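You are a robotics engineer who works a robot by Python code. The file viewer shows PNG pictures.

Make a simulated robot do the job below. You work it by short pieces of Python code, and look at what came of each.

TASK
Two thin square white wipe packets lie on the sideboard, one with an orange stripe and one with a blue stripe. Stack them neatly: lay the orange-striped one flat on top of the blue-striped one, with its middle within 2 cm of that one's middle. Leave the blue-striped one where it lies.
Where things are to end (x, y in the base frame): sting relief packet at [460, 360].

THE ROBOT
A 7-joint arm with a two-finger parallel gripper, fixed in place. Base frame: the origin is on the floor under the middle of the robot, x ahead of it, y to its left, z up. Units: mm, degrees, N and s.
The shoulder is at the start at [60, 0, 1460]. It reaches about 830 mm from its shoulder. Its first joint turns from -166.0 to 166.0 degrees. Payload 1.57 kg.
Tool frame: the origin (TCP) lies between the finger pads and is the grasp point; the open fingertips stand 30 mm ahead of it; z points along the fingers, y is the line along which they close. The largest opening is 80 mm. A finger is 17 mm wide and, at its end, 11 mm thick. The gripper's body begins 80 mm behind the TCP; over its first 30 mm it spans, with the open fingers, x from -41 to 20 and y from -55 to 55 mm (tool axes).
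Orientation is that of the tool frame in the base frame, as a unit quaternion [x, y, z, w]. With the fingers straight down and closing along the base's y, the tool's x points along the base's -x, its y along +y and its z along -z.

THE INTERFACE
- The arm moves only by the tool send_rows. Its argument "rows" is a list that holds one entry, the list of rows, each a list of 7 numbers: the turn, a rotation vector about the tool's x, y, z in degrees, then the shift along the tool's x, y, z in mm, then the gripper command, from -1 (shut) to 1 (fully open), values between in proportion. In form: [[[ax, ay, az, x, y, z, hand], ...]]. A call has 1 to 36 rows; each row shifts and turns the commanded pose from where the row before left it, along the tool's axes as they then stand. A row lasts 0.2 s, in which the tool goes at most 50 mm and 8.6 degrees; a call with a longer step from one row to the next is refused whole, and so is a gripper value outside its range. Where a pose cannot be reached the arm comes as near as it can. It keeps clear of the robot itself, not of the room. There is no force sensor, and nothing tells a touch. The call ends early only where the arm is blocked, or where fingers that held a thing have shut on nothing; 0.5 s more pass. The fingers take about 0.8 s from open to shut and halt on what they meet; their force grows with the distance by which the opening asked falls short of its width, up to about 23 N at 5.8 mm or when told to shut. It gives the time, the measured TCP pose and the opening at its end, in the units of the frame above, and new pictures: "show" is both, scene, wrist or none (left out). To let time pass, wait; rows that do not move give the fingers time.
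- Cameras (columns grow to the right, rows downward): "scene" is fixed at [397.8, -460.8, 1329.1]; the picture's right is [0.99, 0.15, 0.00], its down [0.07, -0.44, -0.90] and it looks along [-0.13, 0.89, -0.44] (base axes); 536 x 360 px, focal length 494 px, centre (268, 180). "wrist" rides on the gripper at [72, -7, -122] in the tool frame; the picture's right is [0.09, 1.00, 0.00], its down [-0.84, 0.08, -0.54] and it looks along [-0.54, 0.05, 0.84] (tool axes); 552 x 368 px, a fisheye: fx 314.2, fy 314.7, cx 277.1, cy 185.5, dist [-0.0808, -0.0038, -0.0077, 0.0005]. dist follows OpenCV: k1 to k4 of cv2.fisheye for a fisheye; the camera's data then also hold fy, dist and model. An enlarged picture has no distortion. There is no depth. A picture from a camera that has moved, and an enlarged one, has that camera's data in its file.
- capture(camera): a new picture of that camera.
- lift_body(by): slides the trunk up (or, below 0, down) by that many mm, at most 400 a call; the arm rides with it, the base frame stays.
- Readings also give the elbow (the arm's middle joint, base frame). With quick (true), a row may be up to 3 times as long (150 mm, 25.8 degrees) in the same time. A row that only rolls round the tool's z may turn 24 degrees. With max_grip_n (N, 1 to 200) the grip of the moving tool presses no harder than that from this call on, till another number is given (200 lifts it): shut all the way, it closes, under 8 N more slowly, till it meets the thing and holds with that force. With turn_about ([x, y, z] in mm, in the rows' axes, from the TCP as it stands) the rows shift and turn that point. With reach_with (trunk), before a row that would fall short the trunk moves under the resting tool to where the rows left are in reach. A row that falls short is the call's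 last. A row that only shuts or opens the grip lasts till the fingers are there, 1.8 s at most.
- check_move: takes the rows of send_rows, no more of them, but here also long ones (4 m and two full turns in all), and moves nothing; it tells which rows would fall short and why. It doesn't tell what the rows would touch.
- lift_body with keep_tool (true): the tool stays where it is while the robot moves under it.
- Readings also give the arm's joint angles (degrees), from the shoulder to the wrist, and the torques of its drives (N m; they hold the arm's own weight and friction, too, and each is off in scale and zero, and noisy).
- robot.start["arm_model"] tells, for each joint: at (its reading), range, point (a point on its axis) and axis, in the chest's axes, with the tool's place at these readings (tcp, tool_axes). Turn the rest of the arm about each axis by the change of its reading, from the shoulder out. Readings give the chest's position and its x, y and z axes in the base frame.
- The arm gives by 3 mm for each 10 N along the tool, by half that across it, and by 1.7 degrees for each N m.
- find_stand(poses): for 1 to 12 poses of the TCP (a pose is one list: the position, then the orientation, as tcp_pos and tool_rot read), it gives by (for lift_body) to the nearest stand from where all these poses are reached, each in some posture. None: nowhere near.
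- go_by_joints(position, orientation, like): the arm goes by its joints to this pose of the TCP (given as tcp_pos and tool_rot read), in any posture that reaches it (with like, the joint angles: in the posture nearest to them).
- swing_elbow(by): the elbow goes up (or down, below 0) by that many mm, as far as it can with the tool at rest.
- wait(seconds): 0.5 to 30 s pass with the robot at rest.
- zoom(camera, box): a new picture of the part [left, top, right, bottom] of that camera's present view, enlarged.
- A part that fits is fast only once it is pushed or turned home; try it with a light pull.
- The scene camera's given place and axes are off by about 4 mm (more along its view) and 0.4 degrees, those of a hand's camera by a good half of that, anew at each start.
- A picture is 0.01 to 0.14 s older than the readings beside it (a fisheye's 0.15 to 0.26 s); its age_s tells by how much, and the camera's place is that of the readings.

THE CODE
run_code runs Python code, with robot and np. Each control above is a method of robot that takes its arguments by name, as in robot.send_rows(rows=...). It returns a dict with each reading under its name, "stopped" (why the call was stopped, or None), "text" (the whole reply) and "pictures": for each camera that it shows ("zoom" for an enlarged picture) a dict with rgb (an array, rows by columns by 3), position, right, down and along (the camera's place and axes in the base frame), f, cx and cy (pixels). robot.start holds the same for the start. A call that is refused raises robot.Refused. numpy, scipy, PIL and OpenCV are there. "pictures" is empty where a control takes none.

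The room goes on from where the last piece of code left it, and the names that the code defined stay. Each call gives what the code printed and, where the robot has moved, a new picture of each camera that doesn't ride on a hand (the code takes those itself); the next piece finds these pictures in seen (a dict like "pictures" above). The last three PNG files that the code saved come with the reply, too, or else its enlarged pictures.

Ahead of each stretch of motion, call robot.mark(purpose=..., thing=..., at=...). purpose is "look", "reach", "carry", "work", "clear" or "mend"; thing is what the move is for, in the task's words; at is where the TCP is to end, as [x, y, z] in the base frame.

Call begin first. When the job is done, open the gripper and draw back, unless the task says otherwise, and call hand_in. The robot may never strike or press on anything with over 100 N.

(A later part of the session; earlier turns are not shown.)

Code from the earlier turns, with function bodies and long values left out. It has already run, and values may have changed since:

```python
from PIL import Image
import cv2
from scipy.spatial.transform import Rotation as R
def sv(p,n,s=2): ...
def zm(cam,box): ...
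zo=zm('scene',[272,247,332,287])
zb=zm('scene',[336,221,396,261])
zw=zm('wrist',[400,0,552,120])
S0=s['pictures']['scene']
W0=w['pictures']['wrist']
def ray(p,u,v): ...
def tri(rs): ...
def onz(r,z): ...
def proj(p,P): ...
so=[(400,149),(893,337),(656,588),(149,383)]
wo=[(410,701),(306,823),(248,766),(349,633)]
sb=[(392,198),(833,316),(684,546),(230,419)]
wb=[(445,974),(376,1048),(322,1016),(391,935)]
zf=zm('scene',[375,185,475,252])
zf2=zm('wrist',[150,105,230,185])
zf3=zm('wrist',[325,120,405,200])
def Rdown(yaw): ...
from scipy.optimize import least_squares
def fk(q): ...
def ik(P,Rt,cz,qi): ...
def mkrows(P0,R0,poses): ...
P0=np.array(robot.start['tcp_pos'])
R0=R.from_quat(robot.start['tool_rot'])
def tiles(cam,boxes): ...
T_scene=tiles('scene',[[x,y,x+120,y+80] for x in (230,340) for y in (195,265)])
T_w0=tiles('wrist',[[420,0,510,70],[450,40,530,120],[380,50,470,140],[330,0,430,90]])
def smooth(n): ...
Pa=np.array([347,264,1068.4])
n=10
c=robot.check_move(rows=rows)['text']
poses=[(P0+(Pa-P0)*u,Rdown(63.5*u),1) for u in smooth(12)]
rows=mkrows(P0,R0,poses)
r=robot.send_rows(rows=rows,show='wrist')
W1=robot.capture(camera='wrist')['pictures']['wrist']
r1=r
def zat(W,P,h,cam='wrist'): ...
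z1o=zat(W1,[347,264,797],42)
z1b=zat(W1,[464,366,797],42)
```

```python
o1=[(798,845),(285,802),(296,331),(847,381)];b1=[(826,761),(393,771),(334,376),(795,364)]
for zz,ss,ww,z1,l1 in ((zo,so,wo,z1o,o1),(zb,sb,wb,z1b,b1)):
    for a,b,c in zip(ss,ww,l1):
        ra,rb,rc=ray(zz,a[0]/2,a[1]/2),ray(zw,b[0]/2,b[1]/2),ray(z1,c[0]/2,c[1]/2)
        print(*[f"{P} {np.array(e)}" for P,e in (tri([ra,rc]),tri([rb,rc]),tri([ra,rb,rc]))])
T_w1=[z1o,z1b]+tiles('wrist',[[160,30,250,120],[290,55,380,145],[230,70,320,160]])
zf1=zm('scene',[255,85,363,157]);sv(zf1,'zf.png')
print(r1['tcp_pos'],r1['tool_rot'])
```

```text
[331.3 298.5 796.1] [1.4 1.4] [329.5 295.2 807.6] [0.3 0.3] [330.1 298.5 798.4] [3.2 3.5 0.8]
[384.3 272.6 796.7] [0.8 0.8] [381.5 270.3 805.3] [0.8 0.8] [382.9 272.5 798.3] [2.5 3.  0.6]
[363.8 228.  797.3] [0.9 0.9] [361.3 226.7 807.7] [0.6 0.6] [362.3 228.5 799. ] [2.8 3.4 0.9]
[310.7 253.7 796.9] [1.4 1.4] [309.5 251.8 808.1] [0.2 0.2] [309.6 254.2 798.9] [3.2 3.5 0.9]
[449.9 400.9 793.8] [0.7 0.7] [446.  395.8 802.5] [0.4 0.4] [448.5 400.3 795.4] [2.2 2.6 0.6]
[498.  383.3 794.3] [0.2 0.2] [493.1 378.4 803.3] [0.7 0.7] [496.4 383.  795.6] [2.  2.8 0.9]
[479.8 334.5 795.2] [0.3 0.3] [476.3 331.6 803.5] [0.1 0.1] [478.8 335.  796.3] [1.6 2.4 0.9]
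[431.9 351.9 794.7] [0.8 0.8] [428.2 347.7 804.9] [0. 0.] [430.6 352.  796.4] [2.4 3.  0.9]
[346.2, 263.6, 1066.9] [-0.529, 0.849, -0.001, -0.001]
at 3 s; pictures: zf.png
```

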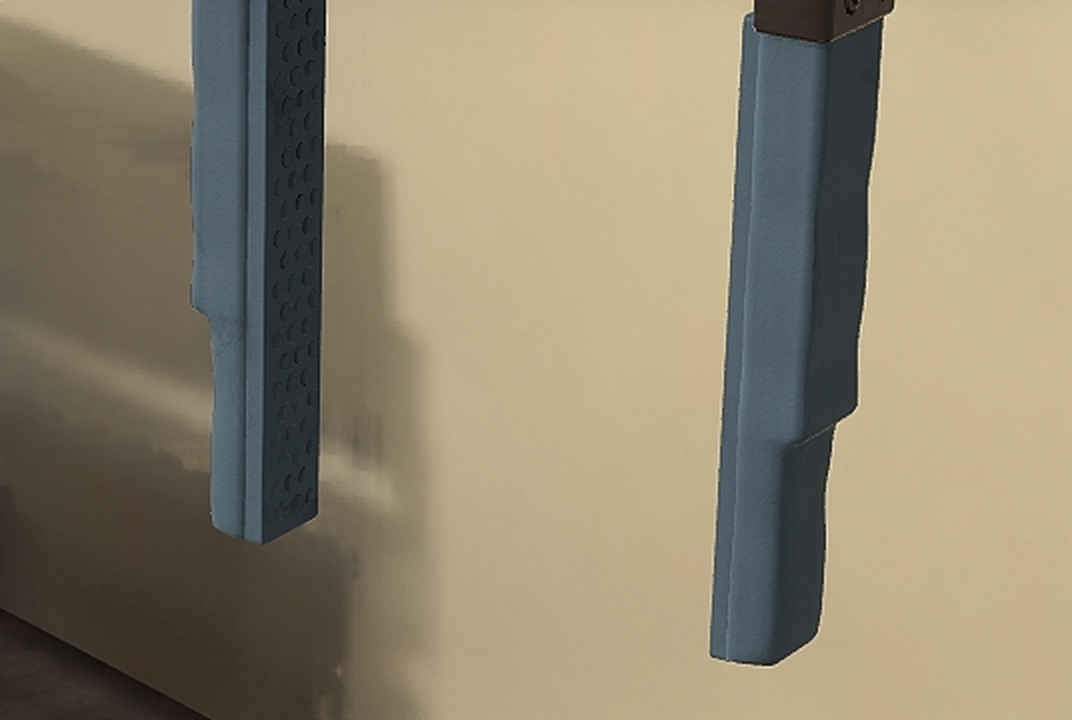

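```python
robot.mark(purpose='reach',thing='orange-striped packet',at=[346,263,830])
r2=robot.lift_body(by=-195);print(r2['text'])
W2=robot.capture(camera='wrist')['pictures']['wrist'];sv(W2,'w.png')
z2o=zat(W2,[346,262,800],66);sv(z2o,'zo.png')
zf2s=zm('scene',[250,205,370,285]);sv(zf2s,'zf.png')
print({k:v for k,v in z2o.items() if k!='rgb'})
```

```text
clock: 5.7
tcp_pos: [346.7, 263.2, 875.1]
tool_rot: [-0.528, 0.849, -0.001, 0.0]
grip_width: 79.7
joint angles: [4.8, 26.6, -60.6, 102.2, 25.2, -113.9, 0.0]
joint torques: [1.45, 7.11, 1.54, 5.74, -0.05, 0.14, -0.11]
elbow: [208.1, 12.6, 1003.6]
trunk travel left (down, up): [-640.0, 350.0]
chest position: [-0.1, -0.0, 1264.1]
chest axes: [[1.0, 0.0, 0.0001], [0.0, 1.0, 0.0], [-0.0001, 0.0, 1.0]]
{'position': array([321.4, 195.6, 994.3]), 'right': array([-0.9,  0.4, -0. ]), 'down': array([0.3, 0.8, 0.5]), 'along': array([ 0.2,  0.5, -0.8]), 'f': 1182.7, 'cx': 271.8, 'cy': 565.1, 'age_s': 0.187}
at 6 s; pictures: scene, w.png, zo.png, zf.png
```

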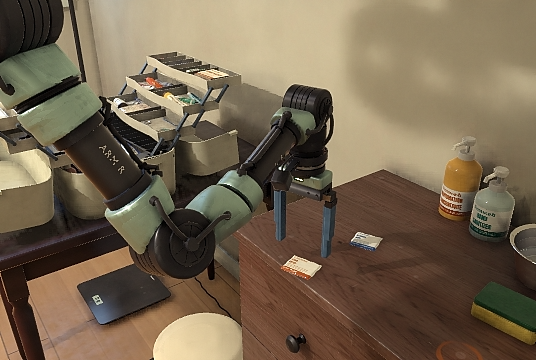

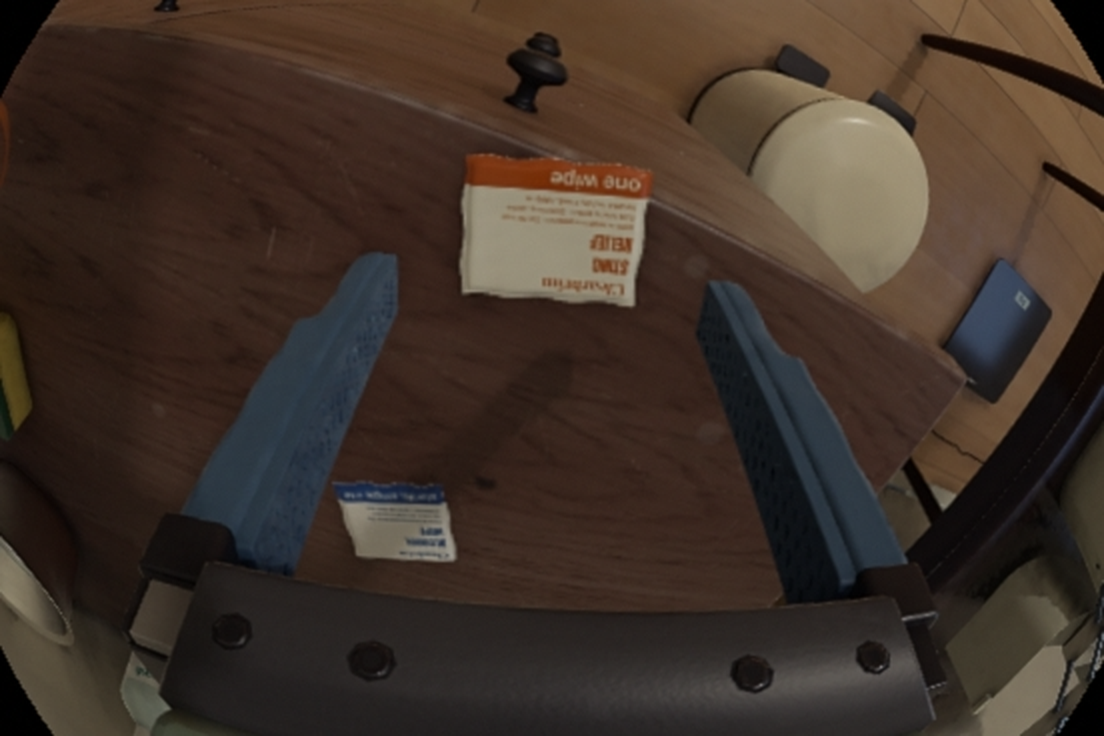

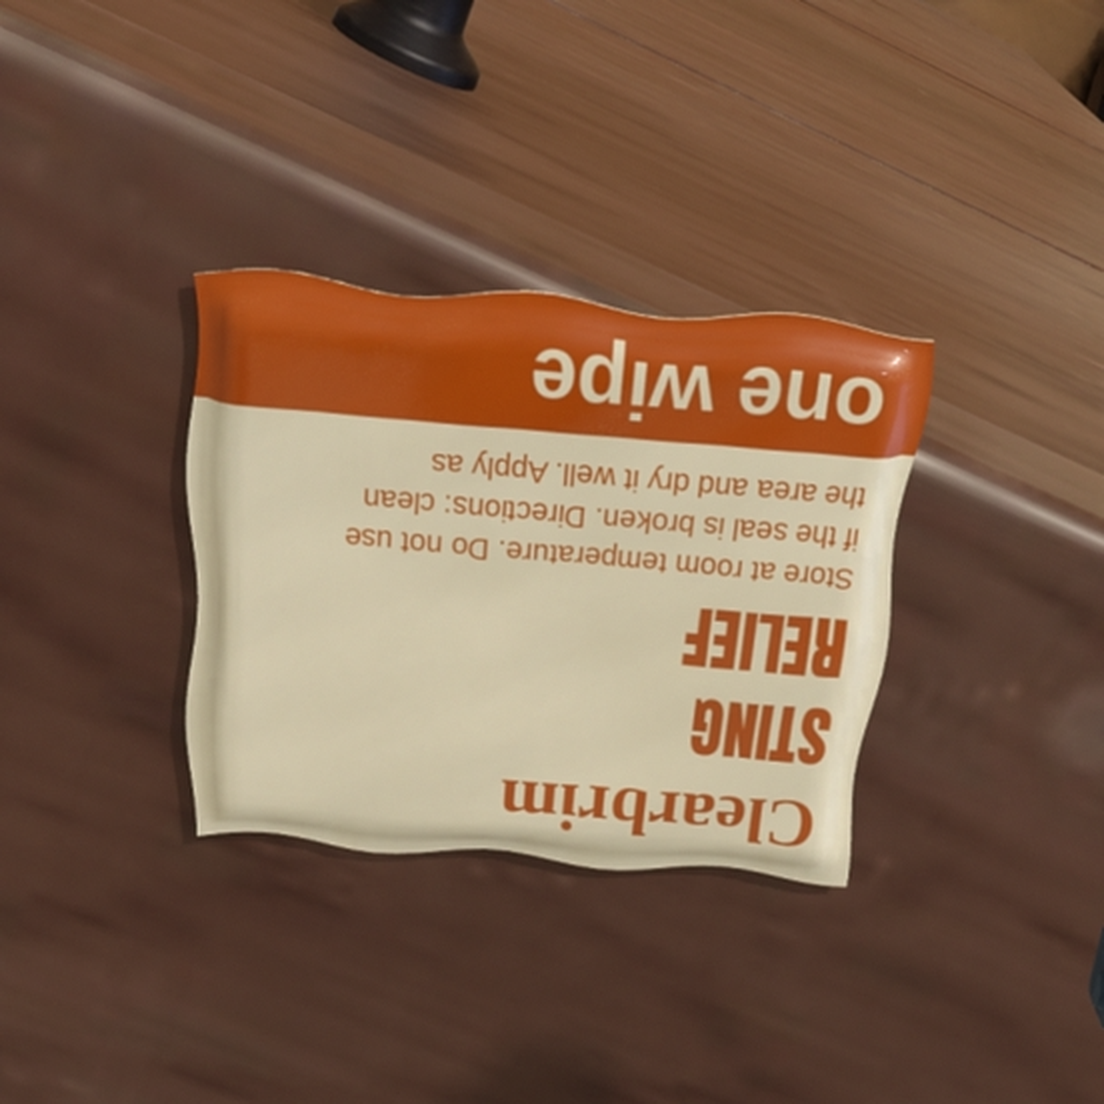

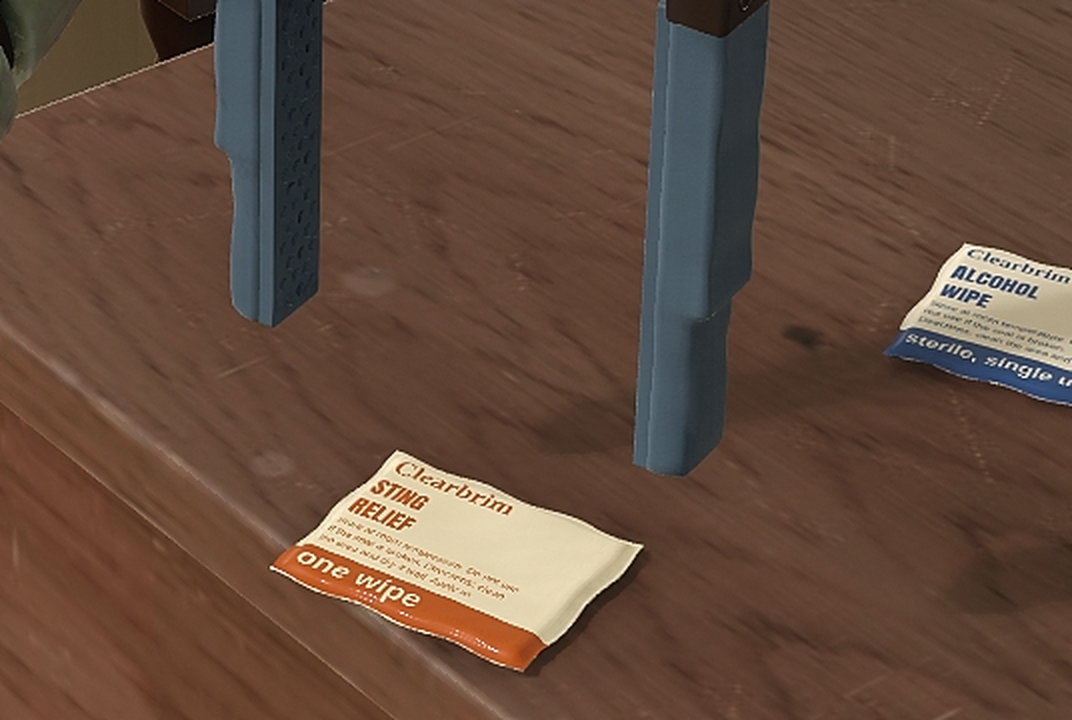

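```python
def camR(p): 
    M=np.c_[p['right'],p['down'],p['along']];U,_,Vt=np.linalg.svd(M);return U@Vt
Rm_tc=R0.as_matrix().T@camR(W0); t_tc=R0.as_matrix().T@(W0['position']-P0);print(t_tc)
def toolfrom(p):
    Rt=camR(p)@Rm_tc.T;return p['position']-Rt@t_tc,R.from_matrix(Rt)
np.set_printoptions(precision=2,suppress=True)
z2b=zm('wrist',[155,215,265,300])
T_w2=[z2o,z2b]+tiles('wrist',[[100,50,200,150],[220,150,340,270],[310,100,390,180]])
for p in (W0,W1,z1o,W2,z2o,z2b,T_w2[-1]):
    P,Rt=toolfrom(p);print(P,(Rt*R0.inv()).as_euler('zyx',degrees=True))
for rr in (robot.start,r1,r2):
    print(fk(np.array(rr['joint angles']))[0]+rr['chest position'],rr['tcp_pos'])
zfa=zm('scene',[265,218,343,270]);sv(zfa,'zf.png');sv(z2b,'zb.png')
def ortho(p,x0,x1,y0,y1,z,res=0.25):
    xs=np.arange(x0,x1,res);ys=np.arange(y1,y0,-res);X,Y=np.meshgrid(xs,ys)
    q=np.stack([X,Y,np.full_like(X,z)],-1)-p['position']
    d=q@p['along'];u=p['cx']+p['f']*(q@p['right'])/d;v=p['cy']+p['f']*(q@p['down'])/d
    return cv2.remap(p['rgb'],(u-.5).astype('f4'),(v-.5).astype('f4'),cv2.INTER_CUBIC)
def mosaic(T,*a):
    out=None
    for p in T[::-1]:
        o=ortho(p,*a);m=cv2.erode((o.sum(2)>0).astype('u1'),np.ones((7,7)))>0
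        if out is None: out=np.zeros_like(o)
        out[m]=o[m]
    return out
ms=[mosaic(T,260,540,160,440,797,0.4) for T in (T_scene,T_w0,T_w1,T_w2)]
Image.fromarray(np.vstack([np.hstack(ms[:2]),np.hstack(ms[2:])])).save('m.png')
```

```text
[  72.3   -6.6 -121.8]
[ 493.5   41.4 1068.4] [ 0.  0. -0.]
[ 346.87  263.38 1067.11] [63.78  0.07 -0.14]
[ 346.87  263.38 1067.11] [63.78  0.07 -0.14]
[347.53 263.16 872.4 ] [63.69 -0.   -0.08]
[347.53 263.16 872.4 ] [63.69 -0.   -0.08]
[347.53 263.16 872.4 ] [63.69 -0.   -0.08]
[347.53 263.16 872.4 ] [63.69 -0.   -0.08]
[ 493.49   40.66 1067.65] [493.5, 41.4, 1068.4]
[ 346.73  263.39 1067.07] [346.2, 263.6, 1066.9]
[347.03 263.95 873.62] [346.7, 263.2, 875.1]
at 6 s; pictures: zf.png, zb.png, m.png
```

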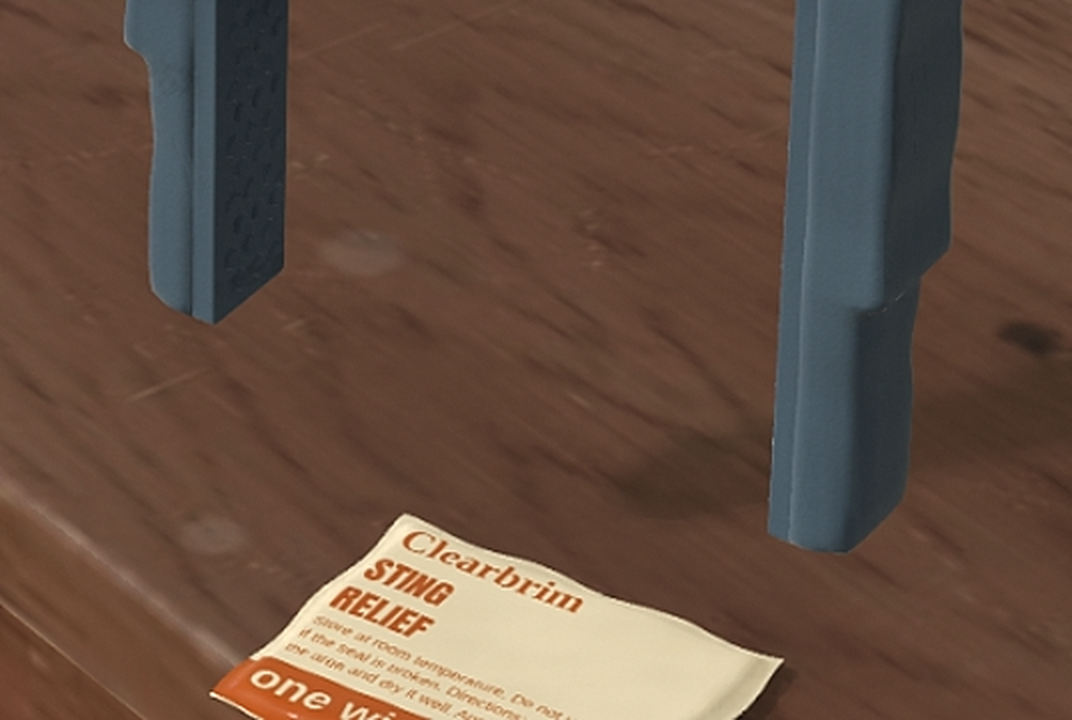

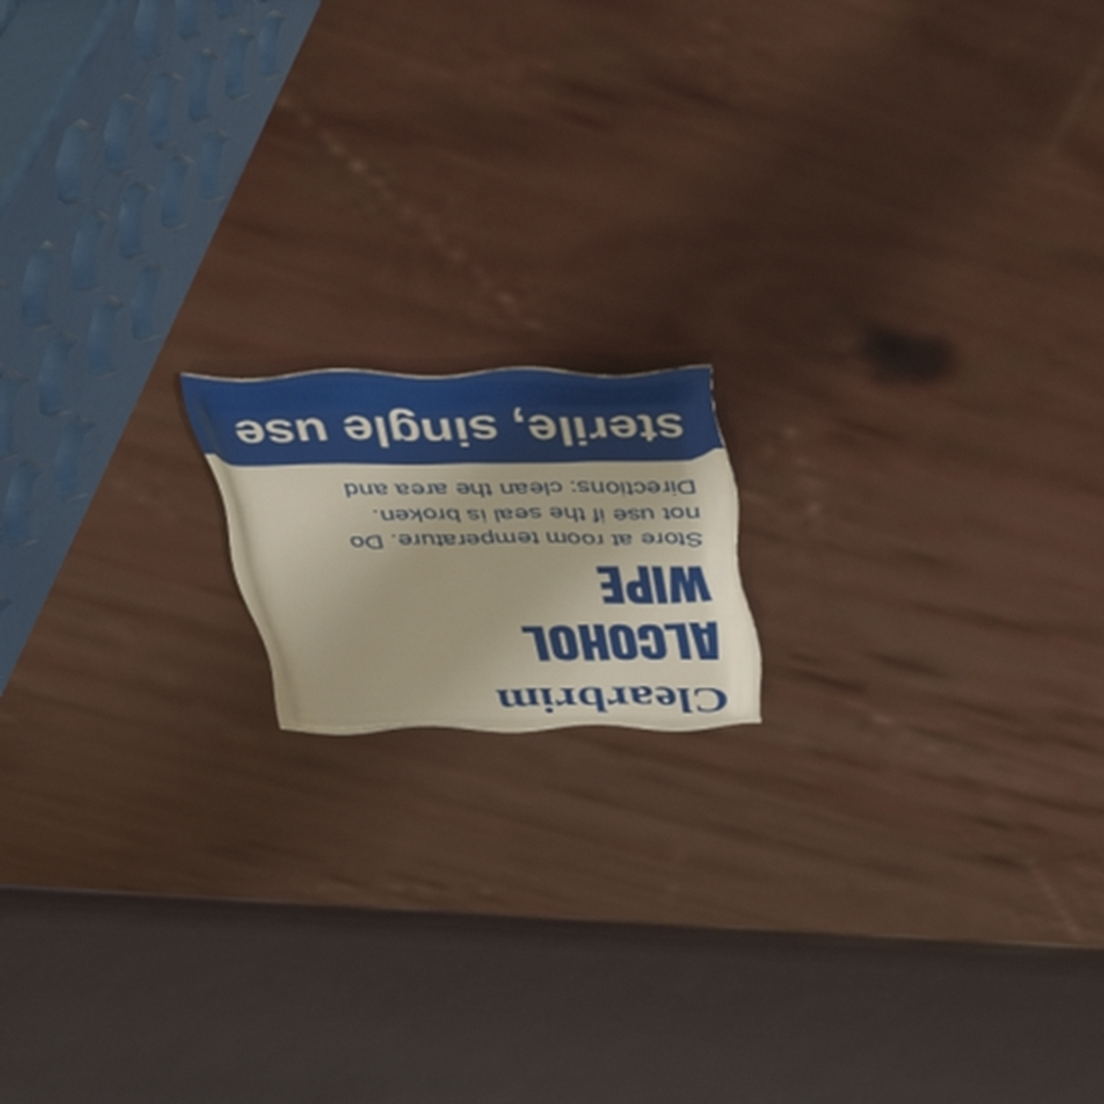

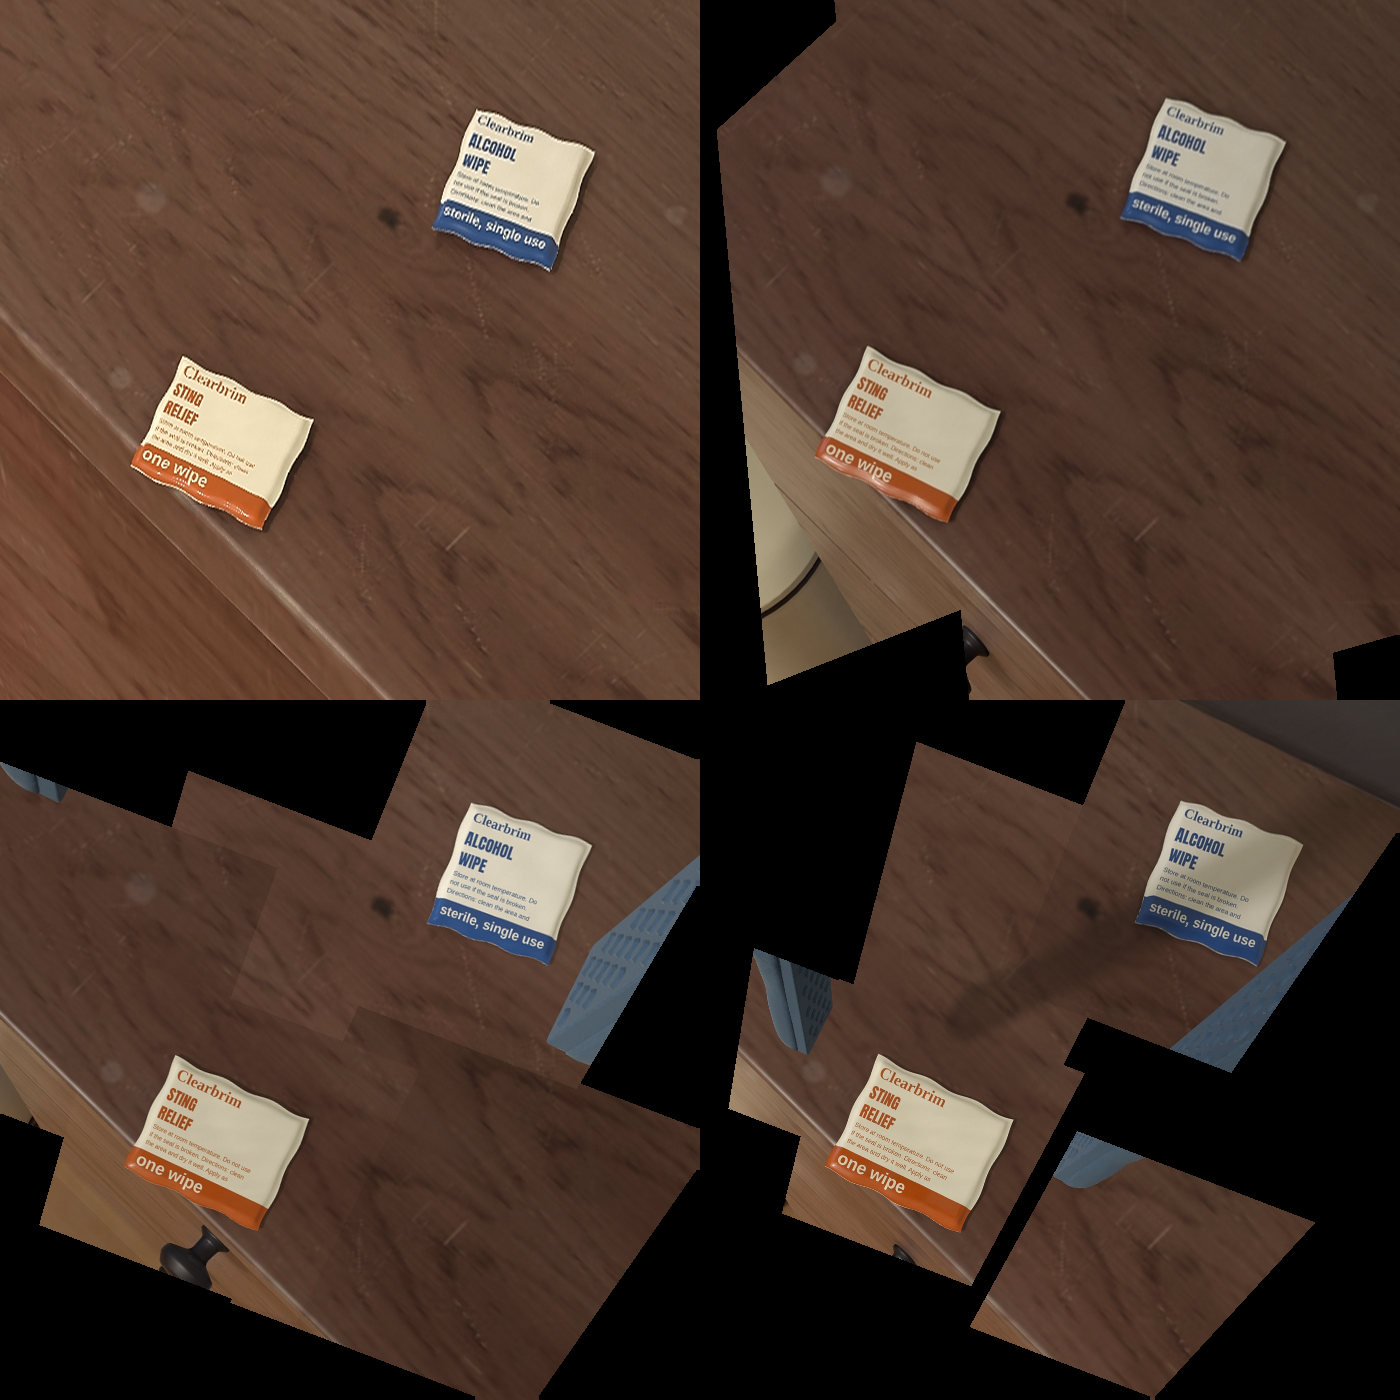

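```python
X0,X1,Y0,Y1,ZZ,RES=260,540,160,440,797,0.25
ms=[mosaic(T,X0,X1,Y0,Y1,ZZ,RES) for T in (T_scene,T_w0,T_w1,T_w2)]
def prep(m):
    g=np.log(cv2.cvtColor(m,cv2.COLOR_RGB2GRAY).astype('f4')+5)
    mi=m.astype(int);ok=(mi[...,0]>mi[...,2]+5)&(mi[...,0]<150)&(mi[...,0]>25)
    xs=X0+RES*np.arange(m.shape[1]);ys=Y1-RES*np.arange(m.shape[0]);X,Y=np.meshgrid(xs,ys)
    ok&=(X+Y>590)
    ok=cv2.morphologyEx(ok.astype('u1'),cv2.MORPH_CLOSE,np.ones((3,3)))
    return cv2.GaussianBlur(g,(0,0),1.8)-cv2.GaussianBlur(g,(0,0),7),cv2.erode(ok,np.ones((29,29)))>0
G=[prep(m) for m in ms]
cams=[S0,W0,W1,W2]
def nrm(c,P):
    q=camR(c).T@(P-c['position']);return q/np.linalg.norm(q)
h=40;sr=32;tracks=[]
for v in range(h+sr,ms[0].shape[0]-h-sr,40):
  for u in range(h+sr,ms[0].shape[1]-h-sr,40):
    if not G[2][1][v-h:v+h,u-h:u+h].all(): continue
    t=G[2][0][v-h:v+h,u-h:u+h];tr={2:(u,v)}
    for k in (0,1,3):
        c=cv2.matchTemplate(G[k][0][v-h-sr:v+h+sr,u-h-sr:u+h+sr],t,cv2.TM_CCOEFF_NORMED)
        _,mx,_,(a,b)=cv2.minMaxLoc(c)
        if mx<0.7 or not(0<a<2*sr and 0<b<2*sr): continue
        uu,vv=u+a-sr,v+b-sr
        if not G[k][1][vv-h:vv+h,uu-h:uu+h].all(): continue
        gx=np.array([c[b,a+1]-c[b,a-1],c[b+1,a]-c[b-1,a]])/2
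        hxy=(c[b+1,a+1]+c[b-1,a-1]-c[b+1,a-1]-c[b-1,a+1])/4
        H=np.array([[c[b,a+1]+c[b,a-1]-2*mx,hxy],[hxy,c[b+1,a]+c[b-1,a]-2*mx]]);d=-np.linalg.solve(H,gx)
        tr[k]=(uu+d[0],vv+d[1])
    if len(tr)>=3: tracks.append({k:nrm(cams[k],np.array([X0+RES*a,Y1-RES*b,ZZ])) for k,(a,b) in tr.items()})
print(len(tracks),[sum(k in t for t in tracks) for k in range(4)])
def nz(p,uv):
    q=np.array([(uv[0]/2-p['cx'])/p['f'],(uv[1]/2-p['cy'])/p['f'],1]);return q/np.linalg.norm(q)
o2=[(847,886),(197,835),(194,272),(935,339)];b2=[(761,722),(281,729),(181,373),(711,364)]
ctr=[{0:nz(zo,a),1:nz(zw,b),2:nz(z1o,c),3:nz(z2o,d)} for a,b,c,d in zip(so,wo,o1,o2)]+[{0:nz(zb,a),1:nz(zw,b),2:nz(z1b,c),3:nz(z2b,d)} for a,b,c,d in zip(sb,wb,b1,b2)]
fw=[((1,-1),nz(zf2,(696,369))),((-1,-1),nz(zf2,(716,718))),((1,1),nz(zf3,(371,334))),((-1,1),nz(zf3,(288,668)))]
fs=[(0,(1,1),nz(zf,(358,219))),(1,(1,1),nz(zf1,(262,545))),(1,(-1,1),nz(zf1,(317,517))),(1,(1,-1),nz(zf1,(710,658))),(2,(1,1),nz(zfa,(214,325))),(2,(-1,1),nz(zfa,(283,270))),(2,(1,-1),nz(zfa,(768,536)))]
tools=[toolfrom(c) for c in cams[1:]]
def unpack(x):
    Cs=(S0['position']+x[0:3],camR(S0)@R.from_rotvec(np.radians(x[3:6])).as_matrix())
    tm=t_tc+x[6:9];Rm=Rm_tc@R.from_rotvec(np.radians(x[9:12])).as_matrix()
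    Ts=[(P+x[12+6*i:15+6*i],Rt.as_matrix()@R.from_rotvec(np.radians(x[15+6*i:18+6*i])).as_matrix()) for i,(P,Rt) in enumerate(tools)]
    return [Cs]+[(P+Rt@tm,Rt@Rm) for P,Rt in Ts],Ts,tm,Rm
def err(C,P,n):
    q=C[1].T@(P-C[0]);return (q/np.linalg.norm(q)-n)
sig=[3e-4,5e-4,5e-4,7e-4]
def res(x,parts=False):
    C,Ts,tm,Rm=unpack(x);z=x[30];hw,hy,tz=x[31:34];a=[];b=[];c=[]
    for t in tracks:
        P=np.mean([onz((C[k][0],C[k][1]@n),z) for k,n in t.items()],0)
        for k,n in t.items(): a+=list(err(C[k],P,n)/sig[k]/1.5)
    for t in ctr:
        P=tri([(C[k][0],C[k][1]@n) for k,n in t.items()])[0]
        for k,n in t.items(): b+=list(err(C[k],P,n)/sig[k]/1.5)
    for (sx,sy),n in fw: c+=list(err((tm,Rm),np.array([sx*hw,sy*hy,tz]),n)/1.5e-3)
    for i,(sx,sy),n in fs: c+=list(err(C[0],Ts[i][0]+Ts[i][1]@[sx*hw,sy*hy,tz],n)/4e-4)
    pr=np.r_[x[0:3]/5,x[3:6]/.4,x[6:9]/2.5,x[9:12]/.25,x[12:30]/np.tile([.4]*3+[.08]*3,3),(hw-8.3)/.5,(hy-40)/.3,(tz-30)/.5]
    if parts: return [np.sqrt(np.mean(np.square(v))) for v in (a,b,c,pr)]
    return np.r_[a,b,c,pr]
x=np.zeros(34);x[30:]=797,8.3,40,30
o=least_squares(res,x,loss='soft_l1',f_scale=2);x=o.x;cov=np.linalg.inv(o.jac.T@o.jac);print(x,np.sqrt(np.diag(cov)),res(x,True))
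C,Ts,tm,Rm=unpack(x)
PC=np.array([tri([(C[k][0],C[k][1]@n) for k,n in t.items()])[0] for t in ctr]);print(PC)
for Q in (PC[:4],PC[4:]):
    d=Q[1]-Q[0]+Q[2]-Q[3];e=Q[0]-Q[3]+Q[1]-Q[2]
    print(Q.mean(0),np.linalg.norm(d)/2,np.linalg.norm(e)/2,np.degrees(np.arctan2(d[1],d[0]))+90,np.degrees(np.arctan2(e[1],e[0])))
g=np.zeros(34);g[26]=1;g[30]=-1;g[33]=-1
print('tip gap',Ts[2][0][2]-x[33]-x[30],np.sqrt(g@cov@g),Ts[2][0])
```

```text
223 [219, 223, 223, 80]
[ -0.13   2.18   0.67   0.09  -0.16   0.16  -1.1    0.92   4.01  -0.05
   0.02   0.09   0.17  -0.29  -0.35  -0.04  -0.04  -0.17   0.23  -0.28
  -0.19   0.06   0.06   0.49  -0.44   0.7    0.65  -0.01  -0.03  -0.04
 798.65   8.15  40.85  29.88] [1.27 1.26 1.03 0.04 0.1  0.06 0.29 0.29 0.62 0.08 0.09 0.09 0.37 0.39
 0.35 0.06 0.06 0.07 0.32 0.36 0.31 0.06 0.06 0.07 0.34 0.4  0.42 0.06
 0.06 0.07 0.78 0.12 0.13 0.5 ] [np.float64(0.09058607752670074), np.float64(0.5640719358069138), np.float64(0.4989712661810521), np.float64(1.4096153613000841)]
[[329.9  297.45 800.7 ]
 [382.08 271.55 800.85]
 [361.62 228.37 800.78]
 [309.39 254.12 800.46]
 [446.72 394.93 800.76]
 [493.74 377.73 800.92]
 [476.63 331.44 800.43]
 [429.17 348.42 800.54]]
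[345.75 262.87 800.7 ] 58.23916241493755 47.8641259390063 63.67536257344642 64.66339415697826
[461.56 363.13 800.66] 50.23240077664994 49.53398202061805 70.11042419445832 69.52292178301737
tip gap 44.51986584424708 0.33190947693932954 [347.09 263.86 873.05]
at 6 s; pictures: none, as the robot has not moved
```

```python
XB=x.copy();ZT=x[30]
Pc=Ts[2][0].copy();Rc=Rdown(63.7)
Pg=np.array([345.75,262.9,Pc[2]-43.8])
us=[.18,.5,.78,.93,1.0]
rows=mkrows(Pc,Rc,[(Pc+(Pg-Pc)*u,Rdown(63.7+.5*u),1-.2*u) for u in us])
robot.mark(purpose='reach',thing='orange-striped packet',at=[float(v) for v in Pg])
r3=robot.send_rows(rows=rows);print(r3['text'])
W3=robot.capture(camera='wrist')['pictures']['wrist'];print(toolfrom(W3)[0],(toolfrom(W3)[1]*R0.inv()).as_euler('zyx',degrees=True))
z3o=zat(W3,[346,263,800],90);sv(z3o,'zo.png')
z3s=zm('scene',[265,240,343,292]);sv(z3s,'zf.png')
```

```text
clock: 6.8
tcp_pos: [346.0, 263.0, 830.2]
tool_rot: [-0.53, 0.848, 0.0, -0.001]
grip_width: 73.0
joint angles: [6.7, 23.2, -62.9, 97.1, 21.5, -107.0, -3.3]
joint torques: [1.3, 5.29, 0.92, 4.95, -0.18, 0.07, -0.17]
elbow: [189.7, 14.2, 996.2]
joints allow a turn about the tool's z of: [190.0, -200.0]
trunk travel left (down, up): [-640.0, 350.0]
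chest position: [-0.2, -0.1, 1264.2]
chest axes: [[1.0, 0.0, 0.0002], [0.0, 1.0, 0.0001], [-0.0002, -0.0001, 1.0]]
[346.51 264.06 829.47] [64.07  0.13  0.03]
at 7 s; pictures: scene, zo.png, zf.png
```

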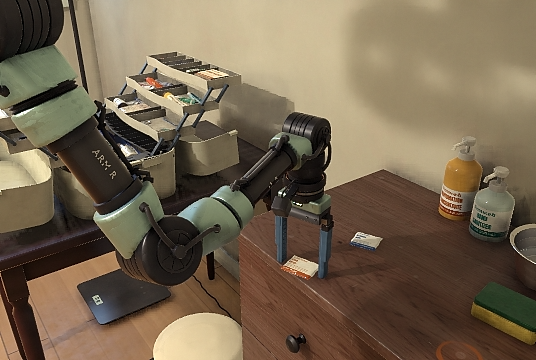

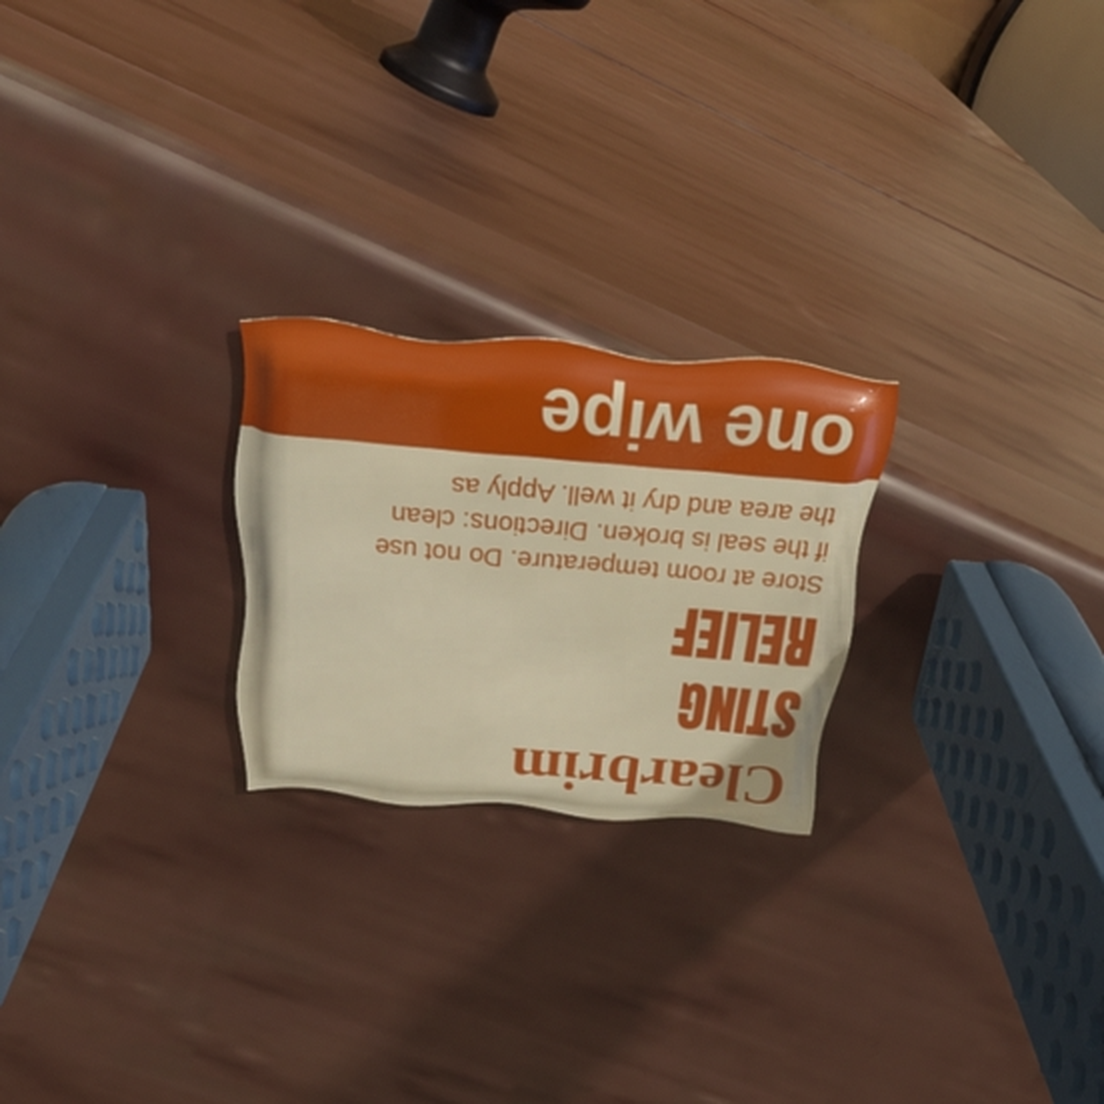

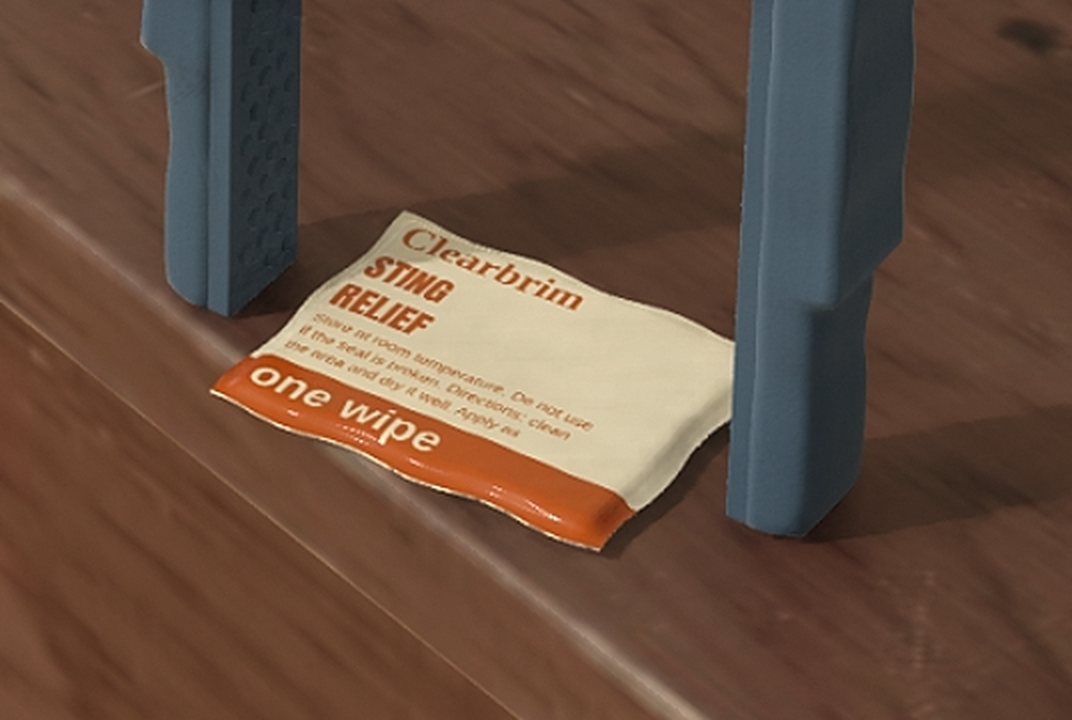

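```python
def pnp(p,obs,Ps):
    P,Rt=toolfrom(p);Rt=Rt.as_matrix()
    def cam(y):
        Rr=Rt@R.from_rotvec(np.radians(y[3:])).as_matrix();return (P+y[:3]+Rr@tm,Rr@Rm),P+y[:3],Rr
    f=lambda y: np.r_[np.concatenate([err(cam(y)[0],Q,n) for Q,n in zip(Ps,obs)])/7e-4,y[:3]/1,y[3:]/.15]
    y=least_squares(f,np.zeros(6)).x;return cam(y)
C3,P3,R3=pnp(z3o,[nz(z3o,a) for a in [(811,834),(247,790),(239,320),(899,381)]],PC[:4]);print(P3,P3[2]-XB[33]-ZT)
for a,b in [((947,561),(228,317)),((914,715),(296,262)),((144,491),(727,517))]:
    P,e=tri([(C3[0],C3[1]@nz(z3o,a)),(C[0][0],C[0][1]@nz(z3s,b))]);print(P,P[2]-ZT,np.array(e))
```

```text
[346.71 263.11 830.88] 2.3437478732574846
[309.22 273.72 798.06] -0.5916471530941863 [0.14 0.14]
[316.29 290.34 795.92] -2.7274954450790574 [0.12 0.12]
[377.04 239.8  798.89] 0.24184426276690374 [0.3 0.3]
at 7 s; pictures: none, as the robot has not moved
```

```python
def avgz(cam,box,n=3):
    zs=[zm(cam,box) for _ in range(n)];z=dict(zs[0]);z['rgb']=np.mean([q['rgb'] for q in zs],0).astype('u1');return z
def enh(p,n,g=2.3,s=2):
    a=np.clip((p['rgb'].astype(float)-10)*g,0,255).astype('u1');Image.fromarray(a).resize((a.shape[1]*s,a.shape[0]*s),Image.LANCZOS).save(n)
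za=avgz('scene',[272,250,308,274]);zb_=avgz('scene',[302,264,338,288]);enh(za,'a.png');enh(zb_,'b.png')
z3o2=zat(W3,[346,263,800],90)
print(toolfrom(z3o2)[0],{k:z3o2[k] for k in('f','cx','cy')},{k:z3o[k] for k in('f','cx','cy')})
print(cv2.phaseCorrelate(z3o['rgb'][140:440,100:440,1].astype('f4'),z3o2['rgb'][140:440,100:440,1].astype('f4')))
zc=avgz('wrist',[315,120,385,190]);enh(zc,'c.png')
print([err(C3,Q,nz(z3o,a))*1e3 for Q,a in zip(PC[:4],[(811,834),(247,790),(239,320),(899,381)])])
for sx,sy in ((1,1),(-1,1),(1,-1),(-1,-1)):
    q=Rm.T@(np.array([sx*XB[31],sy*(XB[32]-3.35),XB[33]])-tm);print(2*(z3o['cx']+z3o['f']*q[0]/q[2]),2*(z3o['cy']+z3o['f']*q[1]/q[2]))
```

```text
[346.51 264.06 829.47] {'f': 856.2, 'cx': 276.0, 'cy': 408.1} {'f': 856.2, 'cx': 276.0, 'cy': 408.1}
((0.006851383775057229, -0.00367990614182645), 0.9800277777424565)
[array([ 0.66,  0.04, -0.1 ]), array([-0.27, -0.73, -0.06]), array([-0.59,  0.27, -0.03]), array([0.22, 0.36, 0.05])]
949.8650104155092 560.1676833964366
914.2305482190523 711.64762727953
142.33674269962233 491.88509058323103
148.84951592054318 650.3876608430303
at 7 s; pictures: a.png, b.png, c.png
```

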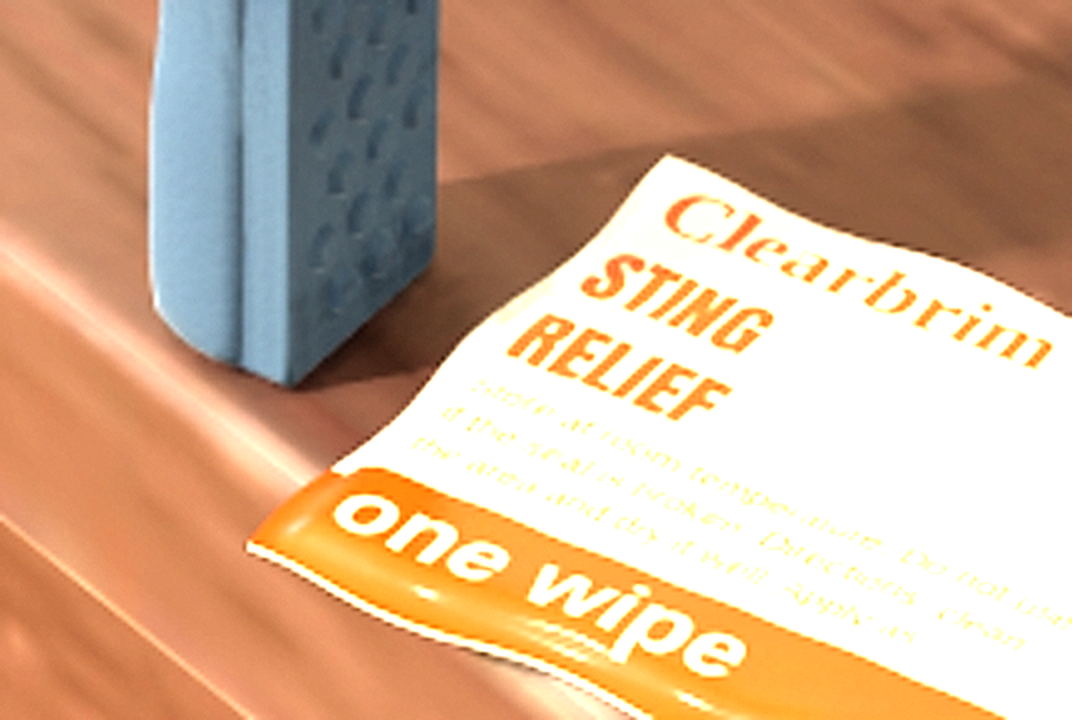

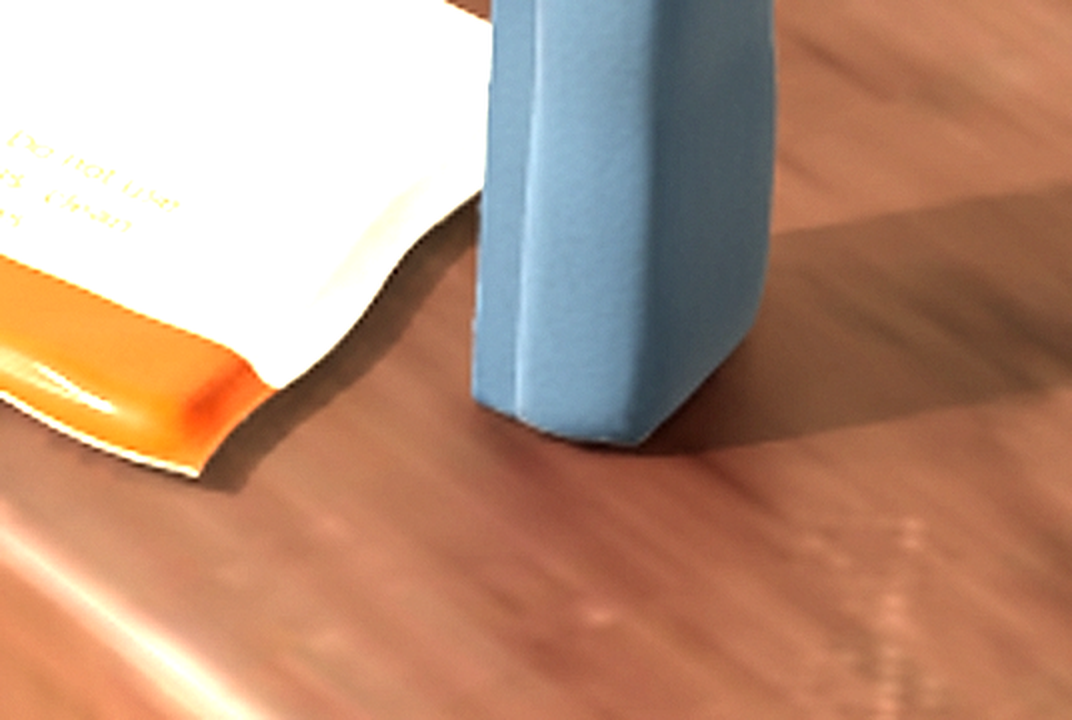

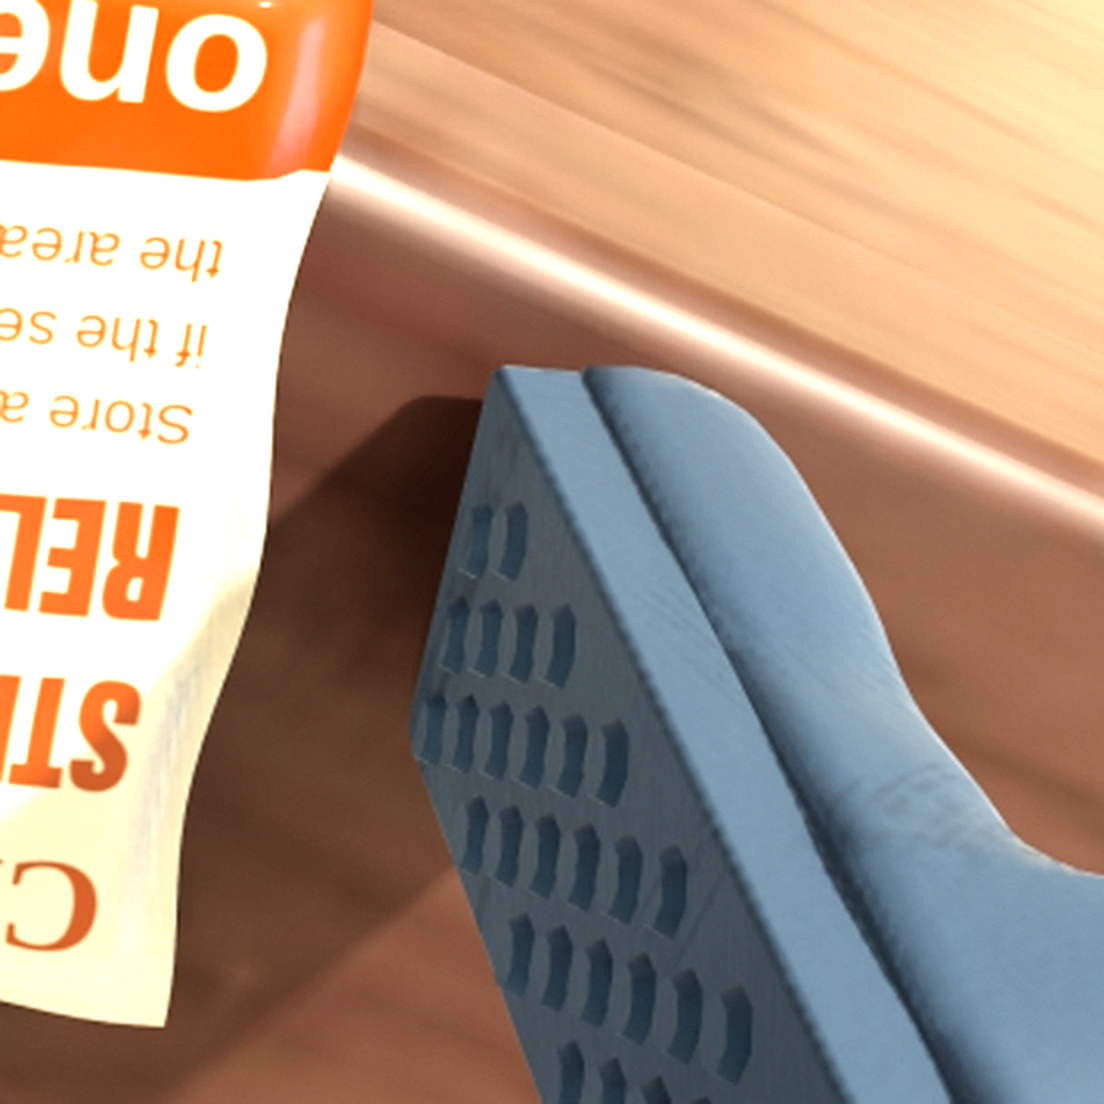

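```python
def withcam(p,Cm):
    q=dict(p);q['position']=Cm[0];q['right'],q['down'],q['along']=Cm[1].T;return q
REF=prep(mosaic([withcam(p,C[2]) for p in T_w1],X0,X1,Y0,Y1,ZT,RES))
def locate(T):
    P,Rt=toolfrom(T[0]);Rt=Rt.as_matrix();Cm=(P+Rt@tm,Rt@Rm)
    for it in range(2):
        g=prep(mosaic([withcam(p,Cm) for p in T],X0,X1,Y0,Y1,ZT,RES));h=32;sr=16;obs=[];Ps=[]
        for v in range(h+sr,g[0].shape[0]-h-sr,24):
          for u in range(h+sr,g[0].shape[1]-h-sr,24):
            if not(REF[1][v-h:v+h,u-h:u+h].all() and g[1][v-h:v+h,u-h:u+h].all()): continue
            c=cv2.matchTemplate(g[0][v-h-sr:v+h+sr,u-h-sr:u+h+sr],REF[0][v-h:v+h,u-h:u+h],cv2.TM_CCOEFF_NORMED)
            _,mx,_,(a,b)=cv2.minMaxLoc(c)
            if mx<0.75 or not(0<a<2*sr and 0<b<2*sr): continue
            gx=np.array([c[b,a+1]-c[b,a-1],c[b+1,a]-c[b-1,a]])/2;hxy=(c[b+1,a+1]+c[b-1,a-1]-c[b+1,a-1]-c[b-1,a+1])/4
            d=-np.linalg.solve(np.array([[c[b,a+1]+c[b,a-1]-2*mx,hxy],[hxy,c[b+1,a]+c[b-1,a]-2*mx]]),gx)
            q=Cm[1].T@(np.array([X0+RES*(u+a-sr+d[0]),Y1-RES*(v+b-sr+d[1]),ZT])-Cm[0]);obs.append(q/np.linalg.norm(q));Ps.append(np.array([X0+RES*u,Y1-RES*v,ZT]))
        Cm,P,Rt=pnp(T[0],obs,Ps)
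    print('n',len(obs),'rms mrad',1e3*np.sqrt(np.mean([np.sum(err(Cm,Q,n)**2) for Q,n in zip(Ps,obs)])),'tool',P,(R.from_matrix(Rt)*R0.inv()).as_euler('zyx',degrees=True),'gap',P[2]-XB[33]-ZT)
    return Cm,P,Rt
locate(T_w2)
T_w3=[z3o]+tiles('wrist',[[90,40,200,150],[190,190,300,300],[270,190,380,300]])
C3,P3,R3=locate(T_w3)
for (sx,sy),b in [((1,1),(228,317)),((-1,1),(296,262)),((1,-1),(727,517))]:
    print(2*proj(withcam(z3s,C[0]),P3+R3@[sx*XB[31],sy*(XB[32]-3.35),XB[33]]),b)
print([2*proj(withcam(z3s,C[0]),Q) for Q in PC[:4]])
```

```text
n 252 rms mrad 0.4214141759763653 tool [347.1  263.8  873.08] [63.74  0.01 -0.03] gap 44.54745445564993
n 211 rms mrad 0.6769513014684936 tool [346.58 262.91 831.18] [64.14  0.1  -0.08] gap 2.6483511558406008
[227.59 304.63] (228, 317)
[294.44 245.02] (296, 262)
[727.   503.31] (727, 517)
[array([404.17, 210.53]), array([783.42, 357.5 ]), array([600.22, 548.6 ]), array([211.42, 390.92])]
at 7 s; pictures: 069_zoom.png, 070_zoom.png, 071_zoom.png
```

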